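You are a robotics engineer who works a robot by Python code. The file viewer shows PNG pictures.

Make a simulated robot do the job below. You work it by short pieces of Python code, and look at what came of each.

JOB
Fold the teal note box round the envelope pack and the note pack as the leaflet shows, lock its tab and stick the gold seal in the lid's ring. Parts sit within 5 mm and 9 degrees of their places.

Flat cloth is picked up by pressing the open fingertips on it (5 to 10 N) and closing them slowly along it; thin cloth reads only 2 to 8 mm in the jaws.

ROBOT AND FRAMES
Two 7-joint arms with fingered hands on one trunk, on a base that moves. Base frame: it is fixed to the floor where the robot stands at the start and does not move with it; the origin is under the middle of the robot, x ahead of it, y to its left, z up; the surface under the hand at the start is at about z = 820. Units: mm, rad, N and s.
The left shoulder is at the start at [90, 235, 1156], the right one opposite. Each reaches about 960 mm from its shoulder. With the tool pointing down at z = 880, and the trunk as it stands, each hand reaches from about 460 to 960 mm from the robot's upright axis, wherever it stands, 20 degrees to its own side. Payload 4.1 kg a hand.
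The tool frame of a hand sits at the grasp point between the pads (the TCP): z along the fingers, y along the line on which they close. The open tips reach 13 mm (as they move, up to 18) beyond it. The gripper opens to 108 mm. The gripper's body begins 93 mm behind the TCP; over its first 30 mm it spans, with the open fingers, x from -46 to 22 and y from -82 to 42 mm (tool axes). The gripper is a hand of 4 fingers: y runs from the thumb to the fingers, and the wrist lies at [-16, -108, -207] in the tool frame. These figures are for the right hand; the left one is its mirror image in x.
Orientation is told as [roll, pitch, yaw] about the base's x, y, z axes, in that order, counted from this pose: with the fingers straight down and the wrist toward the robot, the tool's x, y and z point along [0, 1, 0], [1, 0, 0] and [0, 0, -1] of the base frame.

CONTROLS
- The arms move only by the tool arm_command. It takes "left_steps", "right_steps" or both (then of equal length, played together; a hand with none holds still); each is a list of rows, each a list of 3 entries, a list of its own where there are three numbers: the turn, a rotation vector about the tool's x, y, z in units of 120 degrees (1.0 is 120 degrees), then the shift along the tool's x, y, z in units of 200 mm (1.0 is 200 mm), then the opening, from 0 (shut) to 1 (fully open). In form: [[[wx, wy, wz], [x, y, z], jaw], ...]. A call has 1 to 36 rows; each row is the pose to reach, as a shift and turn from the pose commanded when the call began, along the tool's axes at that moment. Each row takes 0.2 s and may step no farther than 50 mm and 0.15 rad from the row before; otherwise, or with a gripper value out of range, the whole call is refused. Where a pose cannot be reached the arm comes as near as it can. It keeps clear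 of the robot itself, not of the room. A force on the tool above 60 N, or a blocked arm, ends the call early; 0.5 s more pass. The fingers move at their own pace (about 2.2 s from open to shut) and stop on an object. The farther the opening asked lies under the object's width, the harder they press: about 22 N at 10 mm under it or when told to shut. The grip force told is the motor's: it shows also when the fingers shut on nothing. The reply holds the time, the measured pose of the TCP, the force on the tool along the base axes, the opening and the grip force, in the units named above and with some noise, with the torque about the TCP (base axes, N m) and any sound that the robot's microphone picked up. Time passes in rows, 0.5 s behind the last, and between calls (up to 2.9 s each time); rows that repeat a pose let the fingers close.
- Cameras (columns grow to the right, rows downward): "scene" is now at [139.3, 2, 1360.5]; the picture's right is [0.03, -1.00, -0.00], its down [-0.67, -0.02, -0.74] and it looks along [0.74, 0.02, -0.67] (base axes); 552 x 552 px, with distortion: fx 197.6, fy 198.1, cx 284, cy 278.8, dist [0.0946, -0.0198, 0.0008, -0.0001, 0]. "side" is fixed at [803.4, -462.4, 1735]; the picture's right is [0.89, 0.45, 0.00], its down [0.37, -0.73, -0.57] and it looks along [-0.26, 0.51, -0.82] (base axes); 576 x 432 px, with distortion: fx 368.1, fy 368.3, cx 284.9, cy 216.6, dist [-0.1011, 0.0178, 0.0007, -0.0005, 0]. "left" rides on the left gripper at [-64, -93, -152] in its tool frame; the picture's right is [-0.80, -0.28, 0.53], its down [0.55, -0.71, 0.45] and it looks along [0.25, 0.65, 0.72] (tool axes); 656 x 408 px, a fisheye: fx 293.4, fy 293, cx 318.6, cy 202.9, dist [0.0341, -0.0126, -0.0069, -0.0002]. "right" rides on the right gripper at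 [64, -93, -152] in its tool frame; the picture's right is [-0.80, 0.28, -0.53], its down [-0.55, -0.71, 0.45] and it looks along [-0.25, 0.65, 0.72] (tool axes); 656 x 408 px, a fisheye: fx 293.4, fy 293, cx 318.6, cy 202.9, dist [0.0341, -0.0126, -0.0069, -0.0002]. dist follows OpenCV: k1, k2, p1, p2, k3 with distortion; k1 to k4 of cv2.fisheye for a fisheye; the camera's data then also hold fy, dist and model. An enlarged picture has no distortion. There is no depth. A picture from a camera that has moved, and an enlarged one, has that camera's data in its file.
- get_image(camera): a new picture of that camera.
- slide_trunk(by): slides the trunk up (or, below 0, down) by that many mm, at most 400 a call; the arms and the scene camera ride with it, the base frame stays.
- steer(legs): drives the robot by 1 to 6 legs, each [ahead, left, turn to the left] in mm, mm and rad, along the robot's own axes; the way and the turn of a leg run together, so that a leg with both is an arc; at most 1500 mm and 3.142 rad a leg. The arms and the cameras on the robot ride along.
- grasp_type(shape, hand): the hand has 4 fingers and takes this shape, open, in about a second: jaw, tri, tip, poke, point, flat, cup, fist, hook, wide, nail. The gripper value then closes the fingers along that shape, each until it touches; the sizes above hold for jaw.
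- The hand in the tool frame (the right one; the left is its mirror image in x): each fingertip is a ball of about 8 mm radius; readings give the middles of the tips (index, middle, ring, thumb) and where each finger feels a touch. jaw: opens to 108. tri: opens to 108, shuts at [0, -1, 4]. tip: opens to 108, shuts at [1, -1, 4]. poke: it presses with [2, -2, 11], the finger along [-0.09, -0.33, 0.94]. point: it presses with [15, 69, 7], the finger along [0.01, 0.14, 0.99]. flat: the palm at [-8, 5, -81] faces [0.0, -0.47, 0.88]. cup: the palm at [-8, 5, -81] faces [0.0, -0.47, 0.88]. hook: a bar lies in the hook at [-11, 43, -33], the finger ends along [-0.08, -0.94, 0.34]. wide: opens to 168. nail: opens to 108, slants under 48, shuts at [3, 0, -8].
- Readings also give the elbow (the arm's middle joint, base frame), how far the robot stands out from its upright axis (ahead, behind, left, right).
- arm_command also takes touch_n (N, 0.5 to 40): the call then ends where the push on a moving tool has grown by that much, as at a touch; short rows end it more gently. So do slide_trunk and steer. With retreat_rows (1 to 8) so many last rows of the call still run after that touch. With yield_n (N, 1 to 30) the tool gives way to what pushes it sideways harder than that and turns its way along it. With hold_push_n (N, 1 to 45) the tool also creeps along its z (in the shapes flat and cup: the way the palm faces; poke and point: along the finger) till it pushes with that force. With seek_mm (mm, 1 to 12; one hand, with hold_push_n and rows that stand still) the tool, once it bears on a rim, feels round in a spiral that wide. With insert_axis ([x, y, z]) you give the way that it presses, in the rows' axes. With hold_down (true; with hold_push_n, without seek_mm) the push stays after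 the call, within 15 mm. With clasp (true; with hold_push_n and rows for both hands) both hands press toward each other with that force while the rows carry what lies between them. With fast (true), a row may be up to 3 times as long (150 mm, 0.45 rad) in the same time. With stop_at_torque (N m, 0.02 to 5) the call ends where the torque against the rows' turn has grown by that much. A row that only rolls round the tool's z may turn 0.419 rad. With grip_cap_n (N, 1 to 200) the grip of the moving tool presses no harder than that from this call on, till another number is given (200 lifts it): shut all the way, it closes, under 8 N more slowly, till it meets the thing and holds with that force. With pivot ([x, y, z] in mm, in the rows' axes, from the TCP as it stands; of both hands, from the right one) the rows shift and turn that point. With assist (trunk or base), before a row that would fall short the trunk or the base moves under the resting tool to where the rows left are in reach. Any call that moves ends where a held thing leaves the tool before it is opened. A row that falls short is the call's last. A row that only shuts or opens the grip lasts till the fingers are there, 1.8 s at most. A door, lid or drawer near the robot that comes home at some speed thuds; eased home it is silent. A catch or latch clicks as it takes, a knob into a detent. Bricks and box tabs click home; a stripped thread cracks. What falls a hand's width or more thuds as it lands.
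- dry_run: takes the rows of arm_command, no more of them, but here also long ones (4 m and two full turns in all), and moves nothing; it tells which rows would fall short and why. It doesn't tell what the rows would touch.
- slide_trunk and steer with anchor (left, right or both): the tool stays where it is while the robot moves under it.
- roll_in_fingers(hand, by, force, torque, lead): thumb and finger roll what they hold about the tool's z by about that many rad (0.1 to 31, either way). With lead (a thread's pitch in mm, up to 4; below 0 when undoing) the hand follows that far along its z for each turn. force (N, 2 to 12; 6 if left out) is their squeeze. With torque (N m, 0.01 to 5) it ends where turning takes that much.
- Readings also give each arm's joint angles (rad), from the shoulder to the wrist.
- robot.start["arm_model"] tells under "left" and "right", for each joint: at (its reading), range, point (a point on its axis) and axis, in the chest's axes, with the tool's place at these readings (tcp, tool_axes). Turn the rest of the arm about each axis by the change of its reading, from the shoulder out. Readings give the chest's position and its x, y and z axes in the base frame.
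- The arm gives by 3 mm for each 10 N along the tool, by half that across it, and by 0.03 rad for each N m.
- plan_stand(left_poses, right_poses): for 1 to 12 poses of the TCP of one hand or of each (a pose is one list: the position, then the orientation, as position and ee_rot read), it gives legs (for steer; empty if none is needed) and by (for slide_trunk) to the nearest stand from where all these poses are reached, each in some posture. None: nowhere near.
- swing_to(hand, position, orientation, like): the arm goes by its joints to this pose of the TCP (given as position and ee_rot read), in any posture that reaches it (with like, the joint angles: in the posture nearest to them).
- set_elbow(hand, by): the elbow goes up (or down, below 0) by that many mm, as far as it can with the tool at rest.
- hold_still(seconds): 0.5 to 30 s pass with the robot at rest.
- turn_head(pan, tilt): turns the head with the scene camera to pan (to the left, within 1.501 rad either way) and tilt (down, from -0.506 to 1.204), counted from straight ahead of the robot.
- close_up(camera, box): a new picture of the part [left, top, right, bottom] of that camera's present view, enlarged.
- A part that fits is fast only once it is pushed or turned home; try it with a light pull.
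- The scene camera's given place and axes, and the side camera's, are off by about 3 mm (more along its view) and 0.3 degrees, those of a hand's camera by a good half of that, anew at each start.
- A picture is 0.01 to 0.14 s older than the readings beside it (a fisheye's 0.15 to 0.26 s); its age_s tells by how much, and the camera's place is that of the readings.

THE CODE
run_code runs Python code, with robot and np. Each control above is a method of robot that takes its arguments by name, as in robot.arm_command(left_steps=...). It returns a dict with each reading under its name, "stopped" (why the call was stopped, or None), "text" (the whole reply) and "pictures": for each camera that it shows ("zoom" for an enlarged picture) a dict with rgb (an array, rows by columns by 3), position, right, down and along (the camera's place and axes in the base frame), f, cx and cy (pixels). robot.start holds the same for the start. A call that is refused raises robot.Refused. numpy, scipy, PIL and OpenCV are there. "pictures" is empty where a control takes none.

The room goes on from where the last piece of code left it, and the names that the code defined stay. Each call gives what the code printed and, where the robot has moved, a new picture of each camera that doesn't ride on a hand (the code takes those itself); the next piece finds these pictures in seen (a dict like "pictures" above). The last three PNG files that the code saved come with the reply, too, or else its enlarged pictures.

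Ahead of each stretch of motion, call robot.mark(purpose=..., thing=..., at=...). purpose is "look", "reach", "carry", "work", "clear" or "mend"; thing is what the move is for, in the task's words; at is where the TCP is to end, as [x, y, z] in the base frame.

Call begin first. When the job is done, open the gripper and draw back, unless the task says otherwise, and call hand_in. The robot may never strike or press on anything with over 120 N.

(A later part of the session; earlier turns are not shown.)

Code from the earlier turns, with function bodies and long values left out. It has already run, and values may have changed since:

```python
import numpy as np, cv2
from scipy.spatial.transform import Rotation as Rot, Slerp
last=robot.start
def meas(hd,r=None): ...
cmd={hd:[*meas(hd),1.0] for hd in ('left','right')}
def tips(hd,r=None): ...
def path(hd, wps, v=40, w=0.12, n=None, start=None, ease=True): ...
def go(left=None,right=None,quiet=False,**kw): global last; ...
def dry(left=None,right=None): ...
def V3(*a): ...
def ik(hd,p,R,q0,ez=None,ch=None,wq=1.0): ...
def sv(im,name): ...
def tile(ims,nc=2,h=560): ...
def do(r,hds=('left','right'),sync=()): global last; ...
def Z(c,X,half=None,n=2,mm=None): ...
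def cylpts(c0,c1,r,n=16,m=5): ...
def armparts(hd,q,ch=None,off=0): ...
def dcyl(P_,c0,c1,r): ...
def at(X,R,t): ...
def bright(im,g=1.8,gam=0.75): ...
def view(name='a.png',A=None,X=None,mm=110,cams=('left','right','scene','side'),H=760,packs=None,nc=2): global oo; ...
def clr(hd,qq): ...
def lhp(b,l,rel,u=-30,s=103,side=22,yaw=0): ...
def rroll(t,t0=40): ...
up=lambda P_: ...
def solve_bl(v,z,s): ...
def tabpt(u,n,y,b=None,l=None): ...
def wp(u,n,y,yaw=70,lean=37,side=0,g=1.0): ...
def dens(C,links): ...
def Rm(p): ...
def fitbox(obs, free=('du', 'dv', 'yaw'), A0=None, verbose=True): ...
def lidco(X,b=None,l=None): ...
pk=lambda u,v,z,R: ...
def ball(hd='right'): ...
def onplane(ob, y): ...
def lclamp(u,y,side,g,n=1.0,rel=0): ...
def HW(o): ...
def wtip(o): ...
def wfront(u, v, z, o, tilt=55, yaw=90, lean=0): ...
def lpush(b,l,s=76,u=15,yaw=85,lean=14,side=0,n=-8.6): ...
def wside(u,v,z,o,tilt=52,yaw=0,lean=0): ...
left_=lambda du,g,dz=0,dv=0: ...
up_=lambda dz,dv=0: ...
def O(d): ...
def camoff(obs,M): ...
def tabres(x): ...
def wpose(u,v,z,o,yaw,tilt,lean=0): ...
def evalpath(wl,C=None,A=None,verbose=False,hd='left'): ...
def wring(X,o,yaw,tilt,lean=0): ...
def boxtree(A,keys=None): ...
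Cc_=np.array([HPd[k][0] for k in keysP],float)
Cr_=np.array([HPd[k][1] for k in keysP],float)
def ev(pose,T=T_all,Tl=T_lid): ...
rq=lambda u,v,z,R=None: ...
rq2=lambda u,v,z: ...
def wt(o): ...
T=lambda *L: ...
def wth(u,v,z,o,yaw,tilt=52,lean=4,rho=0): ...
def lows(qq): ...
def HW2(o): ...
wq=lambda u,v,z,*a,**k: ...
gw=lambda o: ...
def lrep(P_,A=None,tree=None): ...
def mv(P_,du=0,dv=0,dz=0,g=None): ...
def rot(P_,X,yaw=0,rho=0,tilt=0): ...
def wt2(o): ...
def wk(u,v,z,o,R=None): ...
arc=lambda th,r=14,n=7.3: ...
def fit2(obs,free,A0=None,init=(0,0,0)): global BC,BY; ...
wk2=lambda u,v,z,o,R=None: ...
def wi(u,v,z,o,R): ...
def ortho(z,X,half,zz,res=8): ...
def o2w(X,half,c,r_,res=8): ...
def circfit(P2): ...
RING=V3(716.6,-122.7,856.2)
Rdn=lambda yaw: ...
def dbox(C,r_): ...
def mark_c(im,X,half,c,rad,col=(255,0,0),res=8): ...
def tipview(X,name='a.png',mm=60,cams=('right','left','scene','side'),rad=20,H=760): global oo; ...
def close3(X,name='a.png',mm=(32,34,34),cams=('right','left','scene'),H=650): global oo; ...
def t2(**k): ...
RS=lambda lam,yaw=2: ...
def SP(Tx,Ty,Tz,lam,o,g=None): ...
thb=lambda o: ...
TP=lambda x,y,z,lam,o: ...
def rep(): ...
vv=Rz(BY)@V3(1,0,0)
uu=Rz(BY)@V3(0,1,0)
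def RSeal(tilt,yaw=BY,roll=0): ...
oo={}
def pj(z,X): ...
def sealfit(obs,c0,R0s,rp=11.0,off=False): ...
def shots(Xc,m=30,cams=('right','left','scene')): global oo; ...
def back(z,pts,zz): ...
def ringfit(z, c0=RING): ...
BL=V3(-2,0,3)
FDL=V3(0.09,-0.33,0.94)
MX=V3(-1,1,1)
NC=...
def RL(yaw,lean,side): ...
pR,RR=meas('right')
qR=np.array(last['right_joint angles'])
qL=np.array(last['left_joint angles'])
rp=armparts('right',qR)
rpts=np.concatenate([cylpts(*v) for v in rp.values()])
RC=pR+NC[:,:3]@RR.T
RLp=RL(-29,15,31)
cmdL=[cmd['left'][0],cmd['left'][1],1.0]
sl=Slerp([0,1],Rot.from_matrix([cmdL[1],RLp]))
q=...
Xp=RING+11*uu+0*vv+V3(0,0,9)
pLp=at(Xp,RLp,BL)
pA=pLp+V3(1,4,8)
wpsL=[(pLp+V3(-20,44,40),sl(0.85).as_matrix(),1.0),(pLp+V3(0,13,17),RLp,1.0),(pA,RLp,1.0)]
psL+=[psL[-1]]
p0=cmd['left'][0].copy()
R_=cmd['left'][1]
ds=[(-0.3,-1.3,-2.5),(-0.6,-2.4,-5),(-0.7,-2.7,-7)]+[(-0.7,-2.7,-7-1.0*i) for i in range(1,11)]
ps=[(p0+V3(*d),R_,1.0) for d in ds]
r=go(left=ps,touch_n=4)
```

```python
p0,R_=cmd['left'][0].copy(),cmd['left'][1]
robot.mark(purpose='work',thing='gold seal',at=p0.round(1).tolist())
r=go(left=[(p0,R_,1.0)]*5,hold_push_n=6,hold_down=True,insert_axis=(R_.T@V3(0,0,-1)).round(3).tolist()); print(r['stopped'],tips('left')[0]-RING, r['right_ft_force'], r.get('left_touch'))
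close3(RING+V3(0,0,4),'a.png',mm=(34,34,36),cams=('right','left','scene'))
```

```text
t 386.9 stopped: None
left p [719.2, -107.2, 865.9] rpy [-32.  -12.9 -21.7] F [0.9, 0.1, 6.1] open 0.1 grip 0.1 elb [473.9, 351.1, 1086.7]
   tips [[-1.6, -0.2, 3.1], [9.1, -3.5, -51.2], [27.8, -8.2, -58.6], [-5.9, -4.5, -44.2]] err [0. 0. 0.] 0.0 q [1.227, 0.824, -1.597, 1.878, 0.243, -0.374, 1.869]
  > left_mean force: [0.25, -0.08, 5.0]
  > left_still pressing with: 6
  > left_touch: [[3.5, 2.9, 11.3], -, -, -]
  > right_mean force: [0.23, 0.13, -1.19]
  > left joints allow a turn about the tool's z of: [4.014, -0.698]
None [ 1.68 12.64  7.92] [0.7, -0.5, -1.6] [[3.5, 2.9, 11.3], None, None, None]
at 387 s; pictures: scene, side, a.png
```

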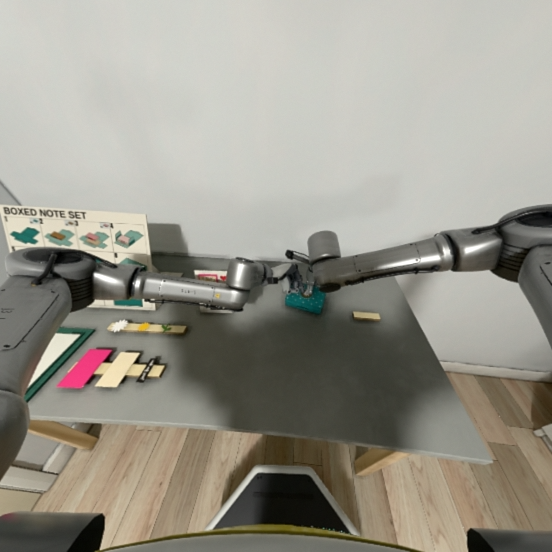

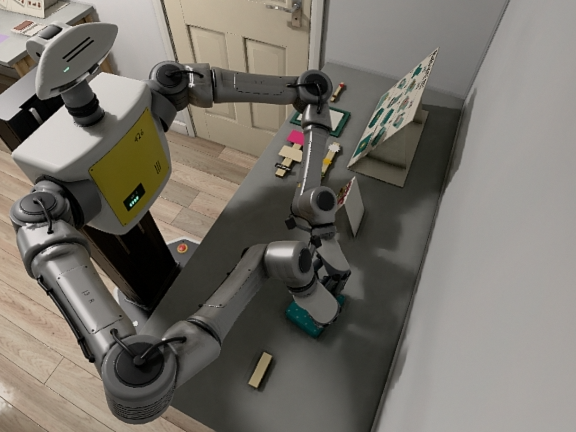

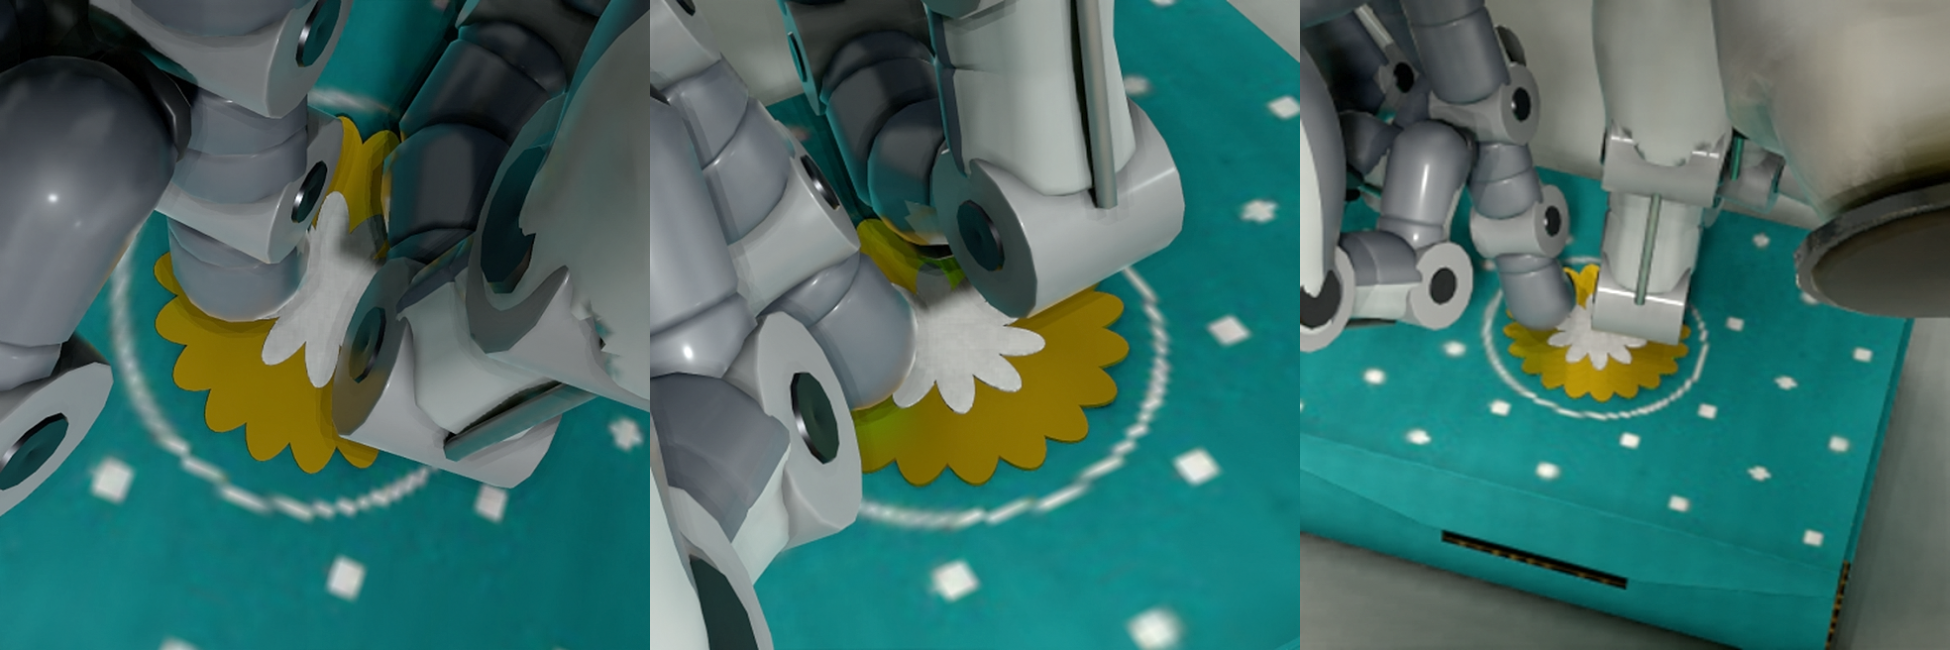

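```python
p0,R_=cmd['right'][0].copy(),cmd['right'][1]
ps=[(p0+V3(*d),R_,g) for d,g in [((0,0,0.2),0.04),((0.3,-0.2,0.5),0.08),((0.8,-0.5,0.9),0.12),((1.3,-0.8,1.3),0.16),((1.8,-1.2,1.7),0.20),((2.3,-1.6,2.1),0.24),((2.6,-2,2.5),0.26),((3,-2.5,4),0.26),((3.5,-4,7),0.26),((4,-6,11),0.26),((4,-8,14),0.26)]]
robot.mark(purpose='clear',thing='gold seal',at=ps[-1][0].round(1).tolist())
r=go(right=ps); print(r['stopped'],r['left_ft_force'],r.get('left_still pressing with'))
close3(RING+V3(0,0,4),'a.png',mm=(34,34,36),cams=('right','left','scene'))
```

```text
t 390.6 stopped: None
right p [735.1, -144.5, 871.8] rpy [  4.7  10.8 -15.8] F [1.0, 0.0, 0.2] open 27.6 grip 0.0 elb [560.9, -477.4, 1179.2]
   tips [[1.4, 21.2, -7.3], [-9.0, -3.4, -51.6], [-27.3, -6.5, -60.4], [0.0, -21.9, -9.6]] err [-0.2 -0.9 -1.9] 0.49 q [1.484, 0.843, -1.604, 2.014, 1.019, -1.319, 2.007]
  > left_still pressing with: 6
  > left_touch: [[2.9, 0.4, 10.1], -, -, -]
  > right joints allow a turn about the tool's z of: [2.094, -1.222]
None [1.4, 1.4, 6.7] 6
at 391 s; pictures: scene, side, a.png
```

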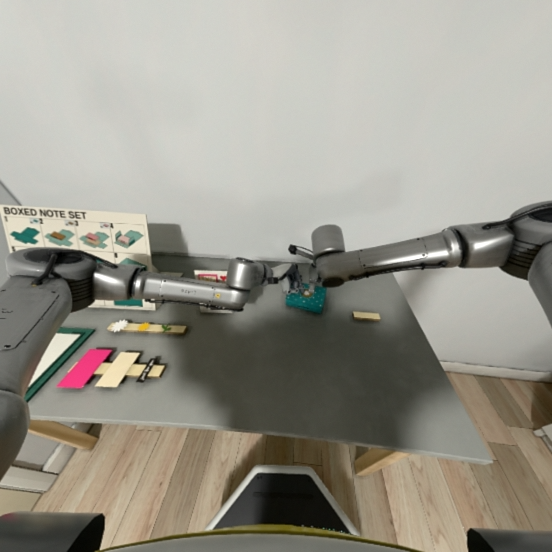

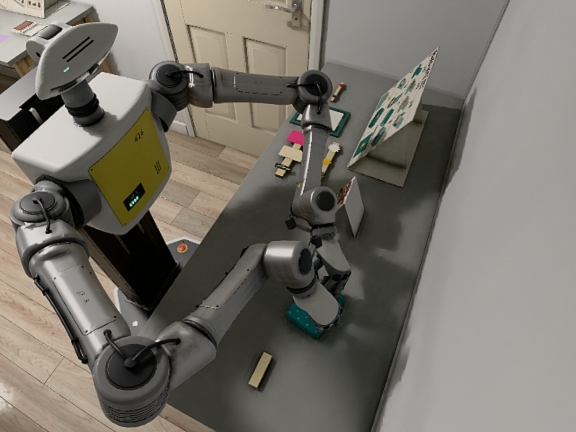

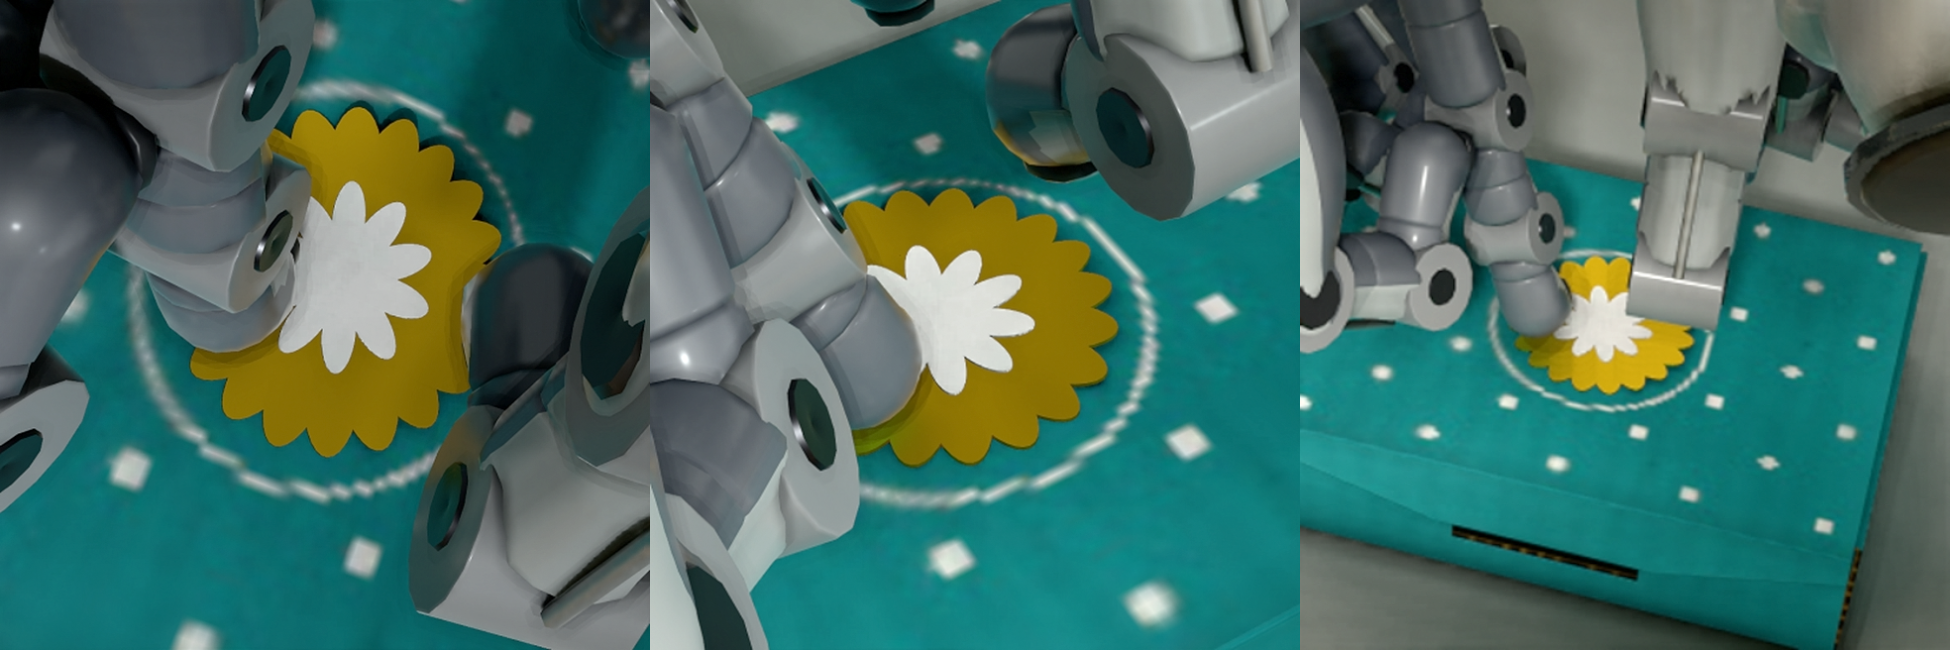

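```python
shots(RING+V3(0,0,1),m=34)
ims=[]
for k in 'abc':
    c,n,cf=ringfit(oo[k]); 
    c,n,cf=ringfit(oo[k],V3(*c,RING[2])); print(k,c-RING[:2],n,cf-[*RING[:2],0])
    im=ortho(oo[k],RING,34,RING[2]+0.8); im=mark_c(im,RING,34,c,20); ims.append(im)
sv(tile(ims,3,640),'a.png')
view('b.png',X=RING-V3(0,0,15),mm=85,cams=('right','left','scene','side'),H=650) if False else None
print(tips('left')[0]-RING,meas('left'))
import os
for k in 'bc': os.remove(k+'.png')
```

```text
a [ 1.66 -0.87] 45 [ 1.72 -0.92 23.09]
b [0.21 0.91] 54 [ 0.19  0.9  22.99]
c [ 0.94 -0.97] 66 [ 1.04 -0.98 23.08]
[-0.11 12.57  8.35] (array([ 719.7, -107. ,  865.5]), array([[ 0.42,  0.91, -0.02],
       [ 0.75, -0.36, -0.56],
       [-0.51,  0.22, -0.83]]))
at 391 s; pictures: a.png
```

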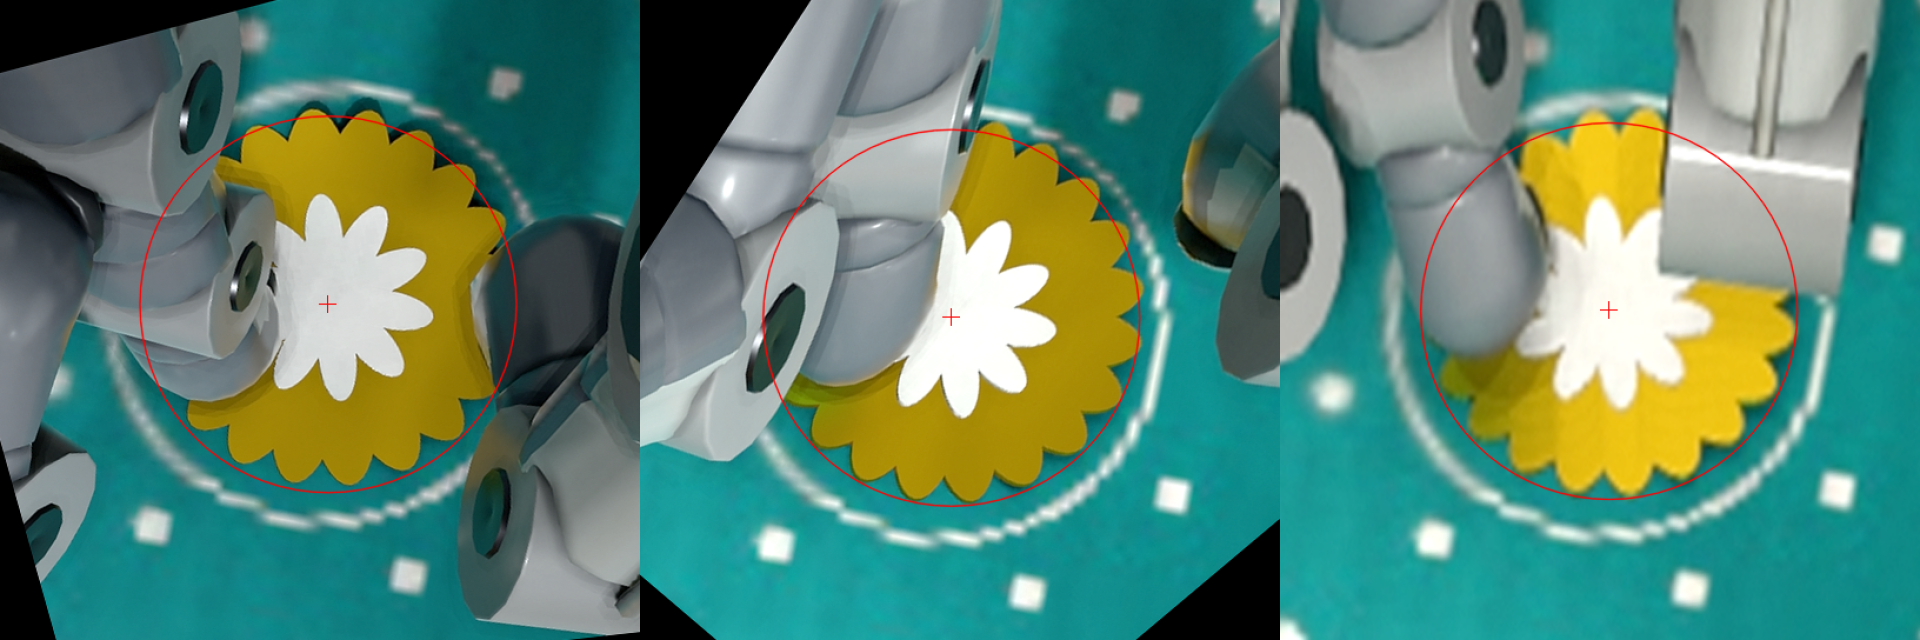

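```python
SC=V3(717.9,-123.4,856.2)
qR=np.array(last['right_joint angles']); qL=np.array(last['left_joint angles'])
pRe=V3(690,-285,950); RRe=RS(-8,-5)
qRe,e,J=ik('right',pRe,RRe,qR,wq=0.3); print(qRe,e,clr('right',qRe))
rpe=np.concatenate([cylpts(*v) for v in armparts('right',qRe).values()])
for yaw,lean,side in [(-29,15,31),(-25,20,18),(-20,22,12),(-20,20,8),(-15,25,10)]:
    R=RL(yaw,lean,side); out=[]
    for du,dv in ((0,0),(-13,0),(11,11),(-11,-11)):
        p=at(SC+du*uu+dv*vv+V3(0,0,9),R,BL); q,e,J=ik('left',p,R,qL,wq=0.3); LC=p+(Cc_*MX)@R.T
        far=np.linalg.norm(Cc_,axis=1)>25
        out.append((round(e,1),round(min(dcyl(rpe,*v) for v in armparts('left',q).values())),round((LC[far,2]-Cr_[far]).min()-SC[2]),clr('left',q)))
    print(yaw,lean,side,(R@FDL).round(2),out,q.round(2))
print(cmd['right'], Rot.from_matrix(RRe).as_rotvec(), RRe)
```

```text
[ 1.54  1.27 -1.59  2.3   1.07 -1.26  1.66] 0.0004493537937308319 (357, 199, 205)
-29 15 31 [-0.28 -0.34 -0.9 ] [(np.float64(0.0), 160, 20, (59, 83, 182)), (np.float64(0.0), 150, 20, (70, 83, 185)), (np.float64(0.0), 167, 20, (45, 83, 169)), (np.float64(0.0), 155, 20, (73, 83, 195))] [ 1.22  0.78 -1.59  1.89  0.23 -0.44  1.89]
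-25 20 18 [-0.08 -0.21 -0.98] [(np.float64(0.0), 145, 19, (99, 87, 207)), (np.float64(0.0), 137, 19, (103, 87, 209)), (np.float64(0.0), 149, 19, (88, 87, 194)), (np.float64(0.0), 143, 19, (109, 87, 220))] [ 1.24  0.73 -1.62  1.98  0.08 -0.78  1.89]
-20 22 12 [ 0.   -0.13 -0.99] [(np.float64(0.0), 138, 19, (115, 87, 221)), (np.float64(0.0), 132, 19, (114, 87, 223)), (np.float64(0.0), 140, 19, (105, 87, 208)), (np.float64(0.0), 138, 19, (118, 87, 234))] [ 1.26  0.68 -1.65  2.02  0.05 -1.    1.91]
-20 20 8 [-0.01 -0.05 -1.  ] [(np.float64(0.0), 131, 20, (118, 97, 219)), (np.float64(0.0), 126, 20, (119, 97, 222)), (np.float64(0.0), 132, 20, (110, 97, 206)), (np.float64(0.0), 132, 20, (122, 97, 232))] [ 1.33  0.67 -1.69  2.02  0.13 -1.04  1.87]
-15 25 10 [ 0.07 -0.11 -0.99] [(np.float64(0.0), 139, 17, (113, 78, 233)), (np.float64(0.0), 134, 17, (111, 79, 236)), (np.float64(0.0), 138, 17, (112, 78, 220)), (np.float64(0.0), 140, 17, (115, 79, 246))] [ 1.24  0.63 -1.65  2.03 -0.01 -1.17  1.94]
[array([ 735.28, -143.59,  873.74]), array([[ 0.28,  0.95, -0.15],
       [ 0.96, -0.27,  0.13],
       [ 0.08, -0.18, -0.98]]), 0.26] [-2.24 -2.05  0.14] [[ 0.09  0.99 -0.14]
 [ 1.   -0.09  0.01]
 [ 0.   -0.14 -0.99]]
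at 391 s; pictures: none, as the robot has not moved
```

```python
p0,R_=cmd['right'][0].copy(),cmd['right'][1]
sl=Slerp([0,1],Rot.from_matrix([R_,RRe]))
ps=path('right',[(p0+V3(-4,-32,28),sl(0.2).as_matrix(),0.35),(pRe,RRe,1.0)],v=30,w=0.1)
robot.mark(purpose='clear',thing='gold seal',at=pRe.tolist())
r=go(right=ps); print(r['stopped'])
RD=RL(-22,21,12); CP=V3(-1.5,-1,11)   # contact point of the fingertip
def dab(du,dv,F=8,first=False):
    p0,R_=cmd['left'][0].copy(),cmd['left'][1]
    pt=at(SC+du*uu+dv*vv+V3(0,0,1),RD,CP)
    up=V3(0,0,7)
    if first:
        sl=Slerp([0,1],Rot.from_matrix([R_,RD]))
        ps=[(p0+V3(0,0,4),R_,1.0)]+path('left',[(0.7*p0+0.3*pt+V3(0,0,10),sl(0.35).as_matrix(),1.0),(pt+V3(0,0,8),RD,1.0),(pt+V3(0,0,3),RD,1.0)],v=8,w=0.1,start=(p0+V3(0,0,4),R_,1.0))
    else:
        z0=pt[2]
        ps=[(V3(*(0.95*p0+0.05*pt)[:2],z0+4),RD,1.0),(V3(*(0.5*p0+0.5*pt)[:2],z0+7),RD,1.0),(pt+V3(0,0,5),RD,1.0),(pt+V3(0,0,2),RD,1.0)]
    robot.mark(purpose='work',thing='gold seal',at=pt.round(1).tolist())
    r=go(left=ps,quiet=True)
    if r['stopped']: print(r['stopped']); return r
    pa=meas('left')[0]; Fa=r['left_ft_force']
    p1=cmd['left'][0].copy()
    r=go(left=[(p1,RD,1.0)]*6,hold_push_n=F,insert_axis=(RD.T@V3(0,0,-1)).round(3).tolist(),quiet=True)
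    p,R=meas('left'); t=r.get('left_touch'); tw=(p+R@np.array(t[0])-SC) if t and t[0] else None
    print((du,dv),'hover',(pa-pt).round(1),Fa,'end',(p-pt).round(1),'F',r['left_ft_force'],r.get('left_mean force'),'touch',t[0] if t else None,None if tw is None else np.round([tw@uu,tw@vv,tw[2]],1),r['left_fingertips'][0],r['stopped'],[l for l in r['text'].split('\n') if 'sound' in l])
    return r
r=dab(0,0,first=True)
close3(SC,'a.png',mm=(34,34,36,45),cams=('right','left','scene','side'))
```

```text
t 393.7 stopped: None
right p [689.4, -284.6, 947.2] rpy [ 0.2  8.4 -5.2] F [0.1, 0.1, -0.6] open 103.0 grip 0.0 elb [469.6, -601.9, 1239.4]
   tips [[0.2, 60.4, 4.0], [-9.6, -4.3, -51.4], [-27.3, -6.5, -60.4], [-6.5, -60.3, 2.3]] err [-0.6  0.4 -2.8] 0.47 q [1.532, 1.274, -1.578, 2.311, 1.073, -1.269, 1.665]
  > left_still pressing with: 6
  > left_touch: [[2.1, -4.4, 9.7], -, -, -]
  > right joints allow a turn about the tool's z of: [1.571, -4.189]
None
(0, 0) hover [ 0.3 -0.9 -0.8] [-0.5, -0.6, 0.8] end [-0.8  0.3 -1.6] F [-0.7, 1.1, 8.3] [-0.41, 0.34, 6.67] touch [2.9, 3.0, 10.7] [4.1 3.6 0.2] [-1.4, 0.7, 4.1] None []
at 397 s; pictures: scene, side, a.png
```

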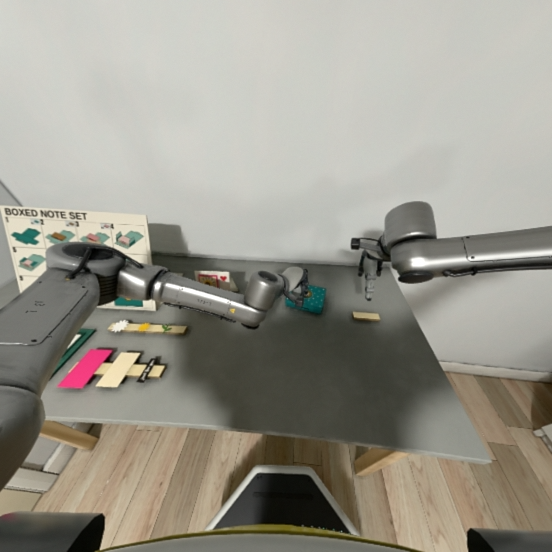

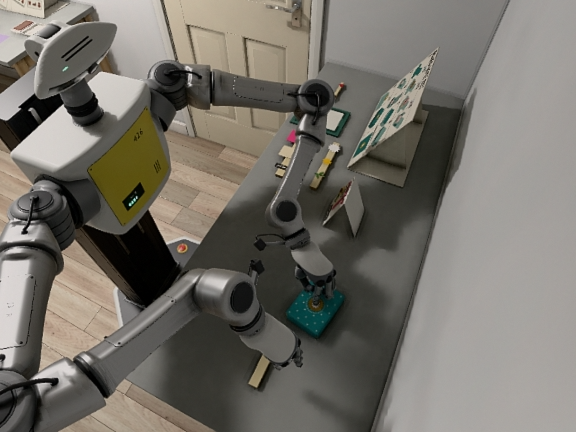

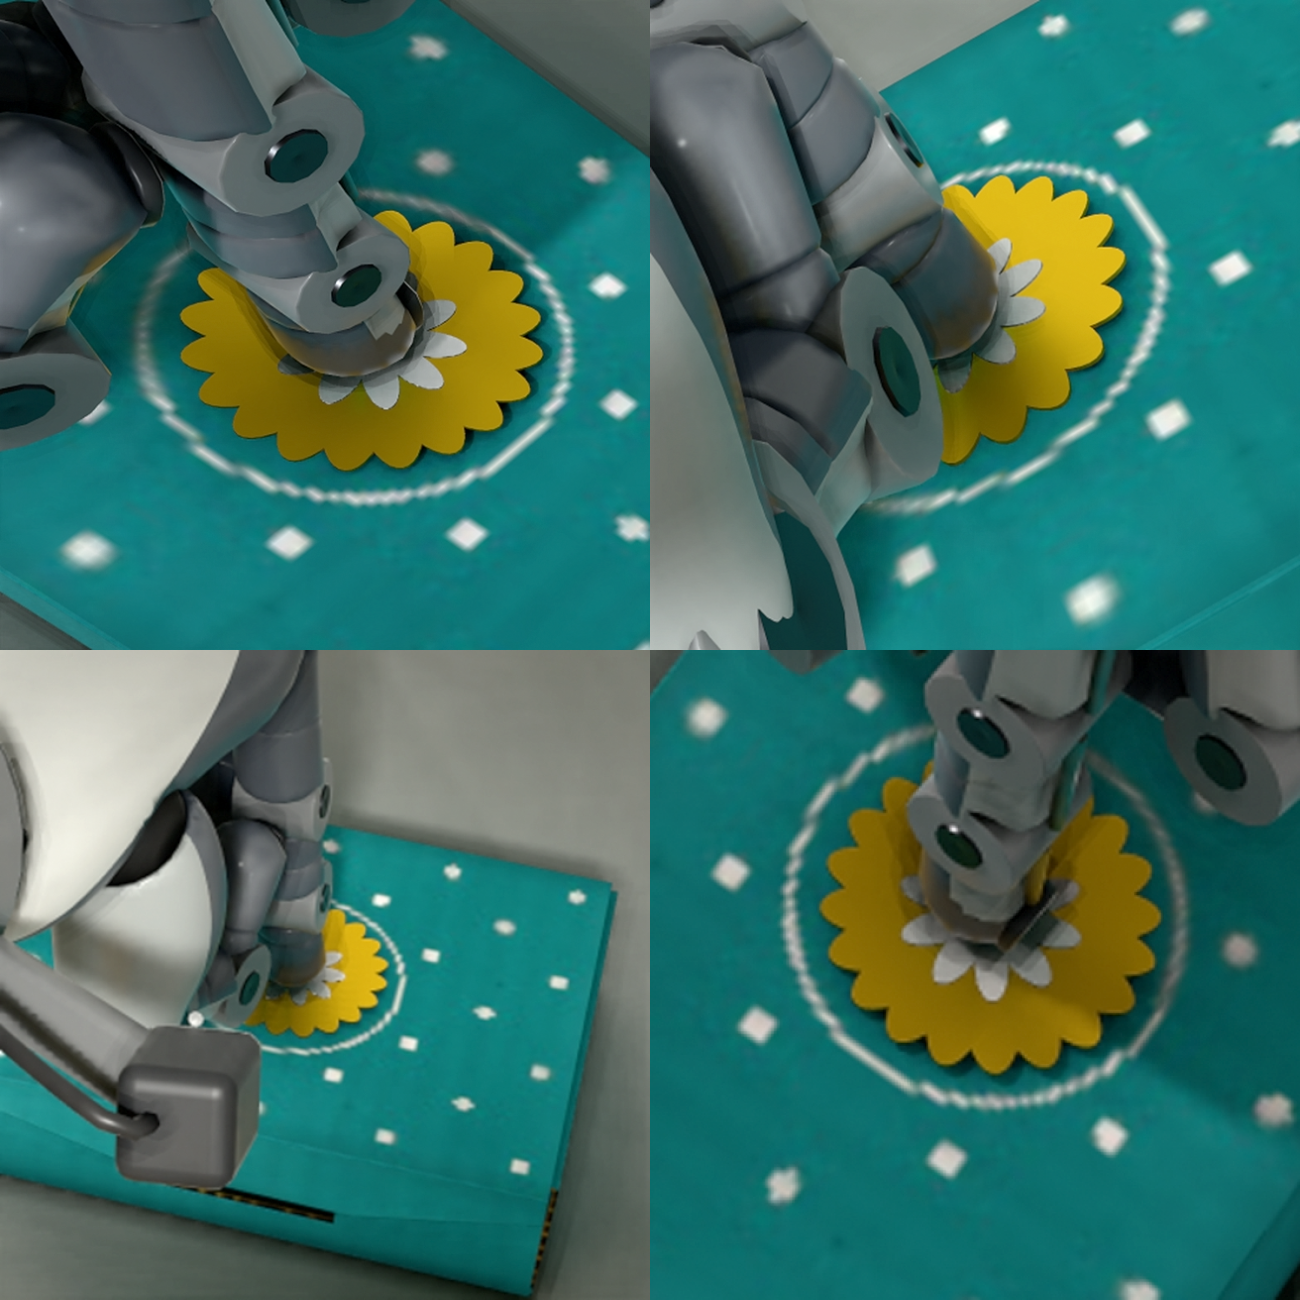

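```python
def big(c,X,mm,name=None):
    z=Z(c,X,n=4,mm=mm); z['rgb']=bright(z['rgb'],1.5,0.8); return z
ref0={c:big(c,SC,27) for c in ('right','side')}
CP=V3(2,2,11)
r=dab(-13.3,0)
ref1={c:big(c,SC,27) for c in ('right','side')}
sv(tile([ref0['right']['rgb'],ref1['right']['rgb'],ref0['side']['rgb'],ref1['side']['rgb']],2,760),'a.png')
```

```text
(-13.3, 0) hover [ 0.2 -1.1 -1.7] [0.5, 0.5, 2.6] end [ 0.1 -1.2 -1.5] F [-2.0, -1.1, 7.3] [-0.56, -0.64, 6.65] touch [3.6, 3.1, 11.4] [-13.1   1.8  -0.8] [-2.5, 1.7, 3.4] None []
at 400 s; pictures: scene, side
```

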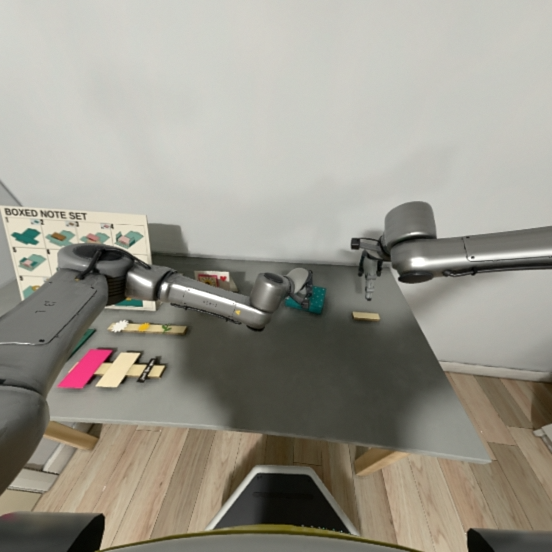

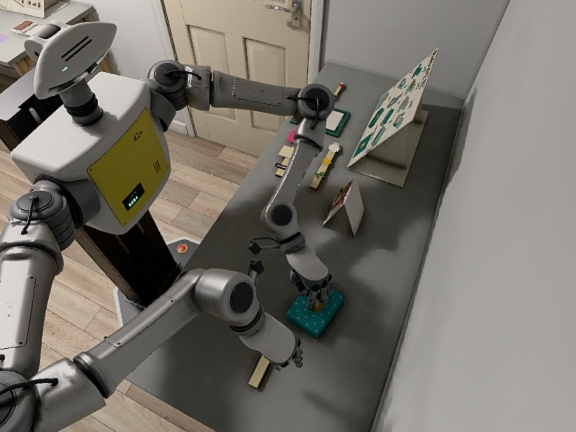

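```python
sv(tile([ref0['right']['rgb'],ref1['right']['rgb'],ref0['side']['rgb'],ref1['side']['rgb']],2,760),'cmp1.png')
```

```text
at 400 s; pictures: none, as the robot has not moved
```

View cmp1.png

```text
The path cmp1.png is not an absolute path, it should start with `/`. Maybe you meant /cmp1.png?
```

```python
import os
print(os.getcwd(),[(f,os.path.getsize(f)) for f in os.listdir('.') if f.endswith('.png')][:20], sv, ref0['right']['rgb'].shape, ref0['side']['rgb'].shape)
im=tile([ref0['right']['rgb'],ref1['right']['rgb']],2,760); print(im.shape); sv(im,'a.png')
im=tile([ref0['side']['rgb'],ref1['side']['rgb']],2,600); print(im.shape); sv(im,'b.png')
```

```text
/workdir/runs/start0 [('a.png', 2554781), ('scene.png', 665437), ('cmp1.png', 2554781), ('s2.png', 1179085), ('s1.png', 848997), ('left.png', 945509), ('side.png', 932356), ('right.png', 1038307)] <function sv at 0x7fb865e4c220> (656, 656, 3) (435, 576, 3)
(760, 1520, 3)
(600, 1588, 3)
at 400 s; pictures: a.png, b.png
```

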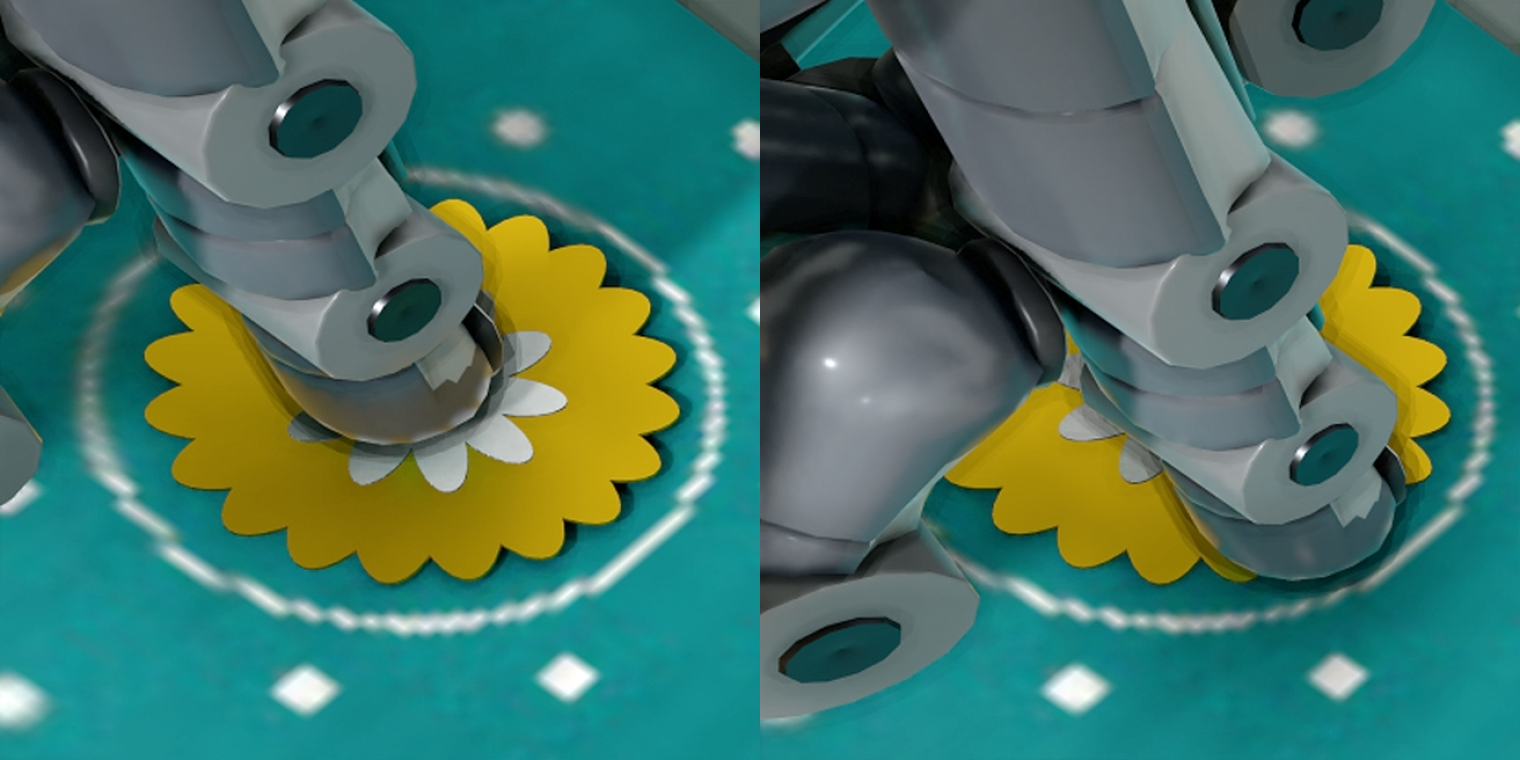

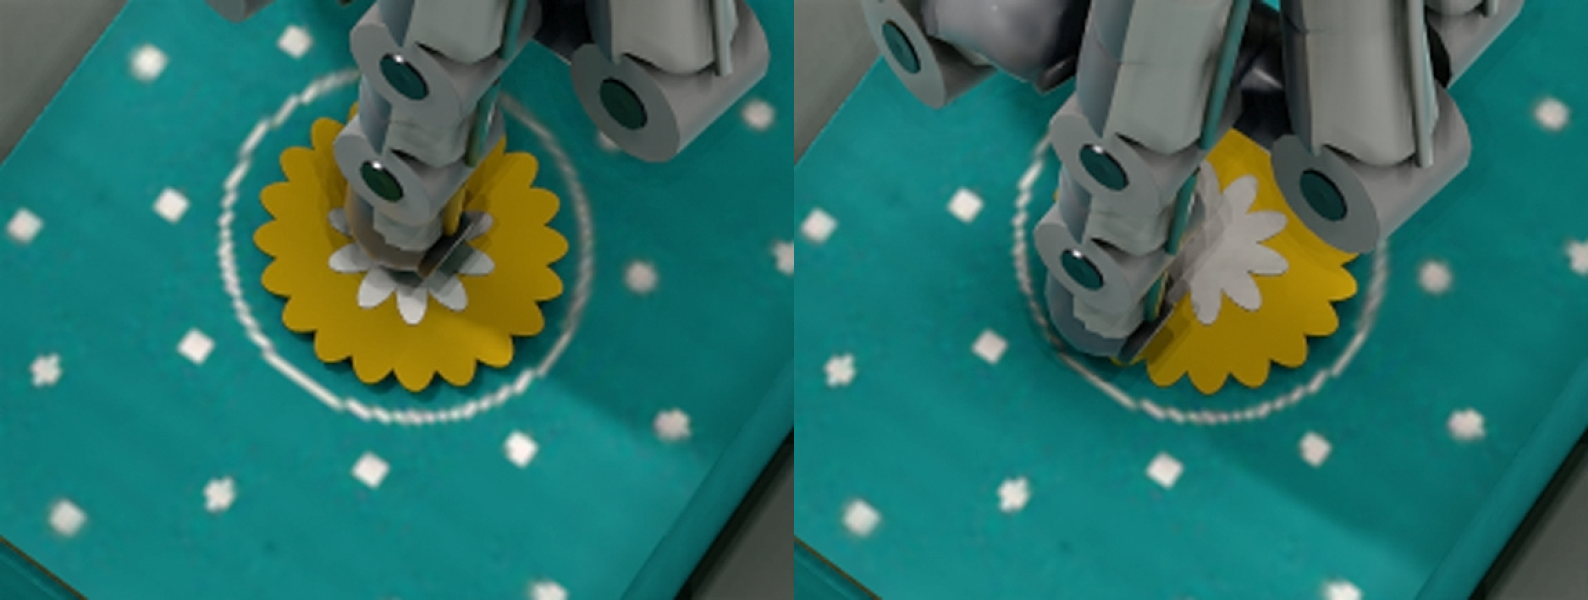

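```python
def dab(du,dv,F=8):
    p0=cmd['left'][0].copy()
    pt=at(SC+du*uu+dv*vv+V3(0,0,1),RD,CP); z0=pt[2]
    ps=[(V3(*p0[:2],z0+4),RD,1.0),(V3(*(0.65*p0+0.35*pt)[:2],z0+8),RD,1.0),(V3(*(0.1*p0+0.9*pt)[:2],z0+7),RD,1.0),(pt+V3(0,0,3),RD,1.0)]
    robot.mark(purpose='work',thing='gold seal',at=pt.round(1).tolist())
    r=go(left=ps,quiet=True)
    if r['stopped']: print(r['stopped']); return r
    pa=meas('left')[0]; Fa=r['left_ft_force']
    p1=cmd['left'][0].copy()
    r=go(left=[(p1,RD,1.0)]*6,hold_push_n=F,insert_axis=(RD.T@V3(0,0,-1)).round(3).tolist(),quiet=True)
    p,R=meas('left'); t=r.get('left_touch'); tw=(p+R@np.array(t[0])-SC) if t and t[0] else None
    print((du,dv),'hover',(pa-pt).round(1),Fa,'end',(p-pt).round(1),'F',r['left_ft_force'],r.get('left_mean force'),'touch',t[0] if t else None,None if tw is None else np.round([tw@uu,tw@vv,tw[2]],1),r['left_fingertips'][0],r['stopped'],[l for l in r['text'].split('\n') if 'sound' in l])
    return r
ims=[]
for du,dv in ((-10.3,9.5),(0,12),(10.5,9.8)):
    r=dab(du,dv)
    ims.append([big(c,SC,27)['rgb'] for c in ('right','side')])
    if r['stopped']: break
sv(tile([i[0] for i in ims],3,640),'a.png'); sv(tile([i[1] for i in ims],3,480),'b.png')
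```

```text
(-10.3, 9.5) hover [ 0.8  0.4 -0.5] [-0.4, 0.7, 0.5] end [ 1.3 -0.1 -2.8] F [2.3, -0.9, 6.7] [0.81, -0.97, 6.38] touch [3.3, 2.8, 10.4] [-8.7 11.6 -1.2] [-1.6, 1.0, 3.1] None []
(0, 12) hover [-0.9  0.7 -2. ] [-0.3, 0.5, 0.0] end [-0.1  1.8 -1. ] F [-1.0, 2.8, 8.9] [-0.62, 0.69, 7.31] touch [2.8, 3.0, 10.3] [ 2.6 12.4  0.9] [-3.5, -0.5, 2.8] None []
(10.5, 9.8) hover [-0.8 -1.8 -2.1] [-0.6, 0.6, 0.8] end [-2.2 -2.  -2.1] F [-0.4, -0.9, 9.8] [-0.23, 0.24, 6.56] touch [2.8, 2.6, 9.9] [9.  8.4 0. ] [-2.5, 1.1, 3.2] None []
at 408 s; pictures: scene, side, a.png, b.png
```

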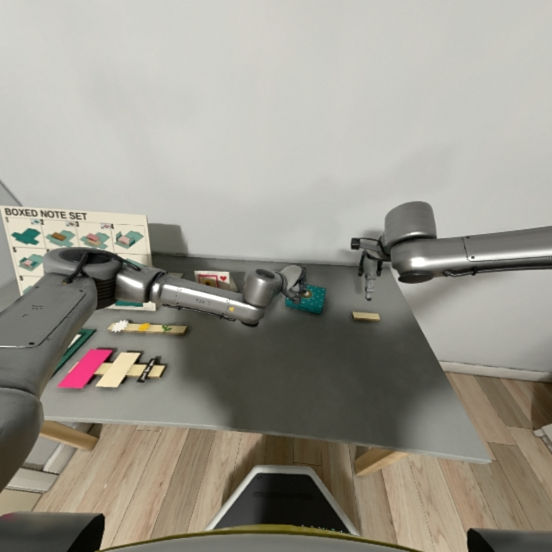

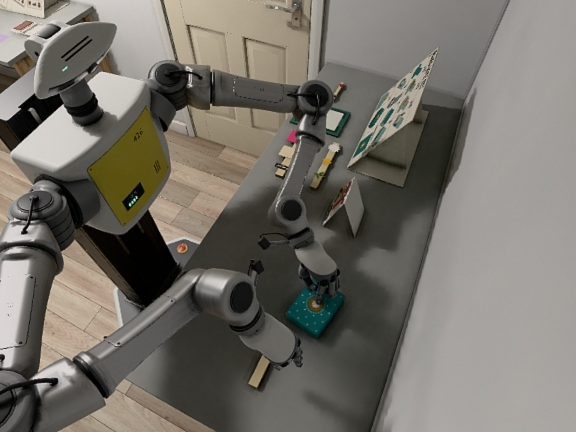

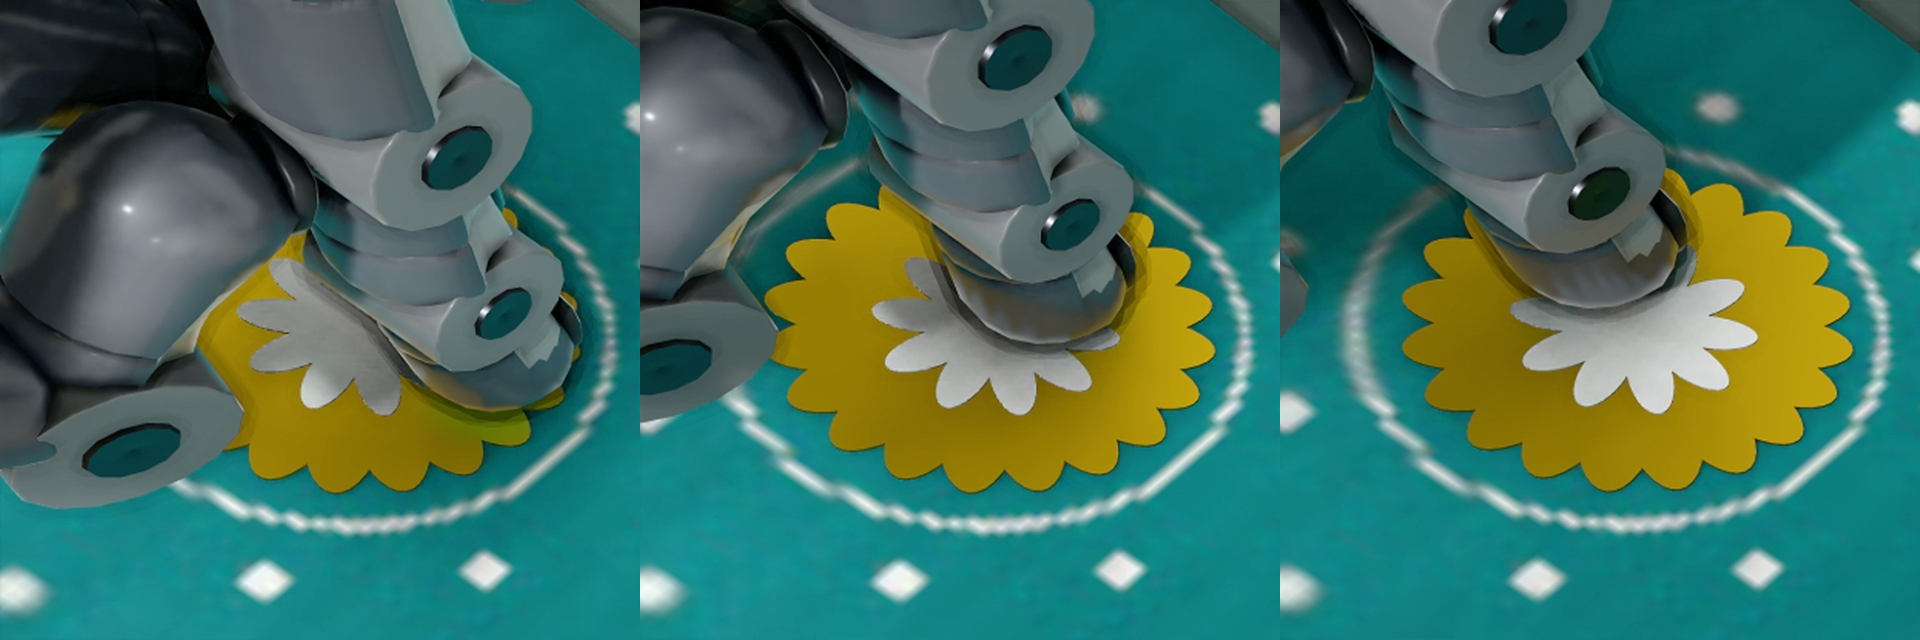

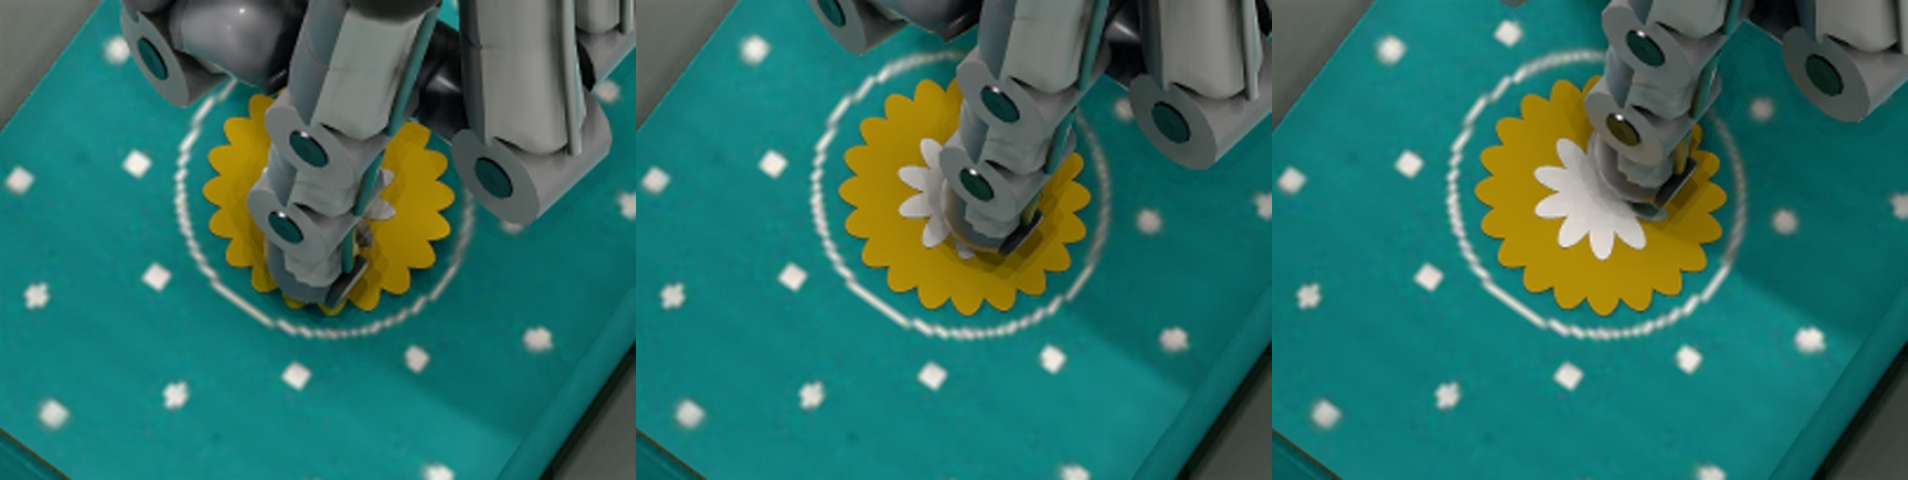

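```python
ims=[]
for du,dv in ((10.3,-11),(-0.8,-13.3),(-11,-10.8)):
    r=dab(du,dv)
    ims.append([big(c,SC,27)['rgb'] for c in ('right','side')])
    if r['stopped']: break
sv(tile([i[0] for i in ims],3,640),'a.png'); sv(tile([i[1] for i in ims],3,480),'b.png')
```

```text
(10.3, -11) hover [ 1.9  1.9 -0.9] [0.4, 1.1, 0.8] end [ 1.5  0.7 -1.8] F [0.5, -0.7, 9.0] [-0.14, 0.55, 7.67] touch [4.0, 4.6, 10.9] [13.  -7.  -0.2] [-2.4, 1.9, 3.3] None []
(-0.8, -13.3) hover [-0.5  1.2 -0.2] [0.1, -0.1, 0.1] end [-2.3  1.2 -0.7] F [-4.4, 2.0, 8.6] [-1.29, 1.52, 7.81] touch [3.2, 2.5, 10.1] [  1.3 -15.5   1.1] [-3.7, 0.0, 2.8] None []
(-11, -10.8) hover [ 1.  -1.3 -1.2] [0.7, 0.9, 1.1] end [ 0.9 -1.4 -1.5] F [-0.6, 0.2, 7.9] [-0.14, 1.0, 7.0] touch [3.5, 2.7, 10.8] [-10.8  -8.8  -0.4] [-1.6, 1.1, 3.6] None []
at 416 s; pictures: scene, side, a.png, b.png
```

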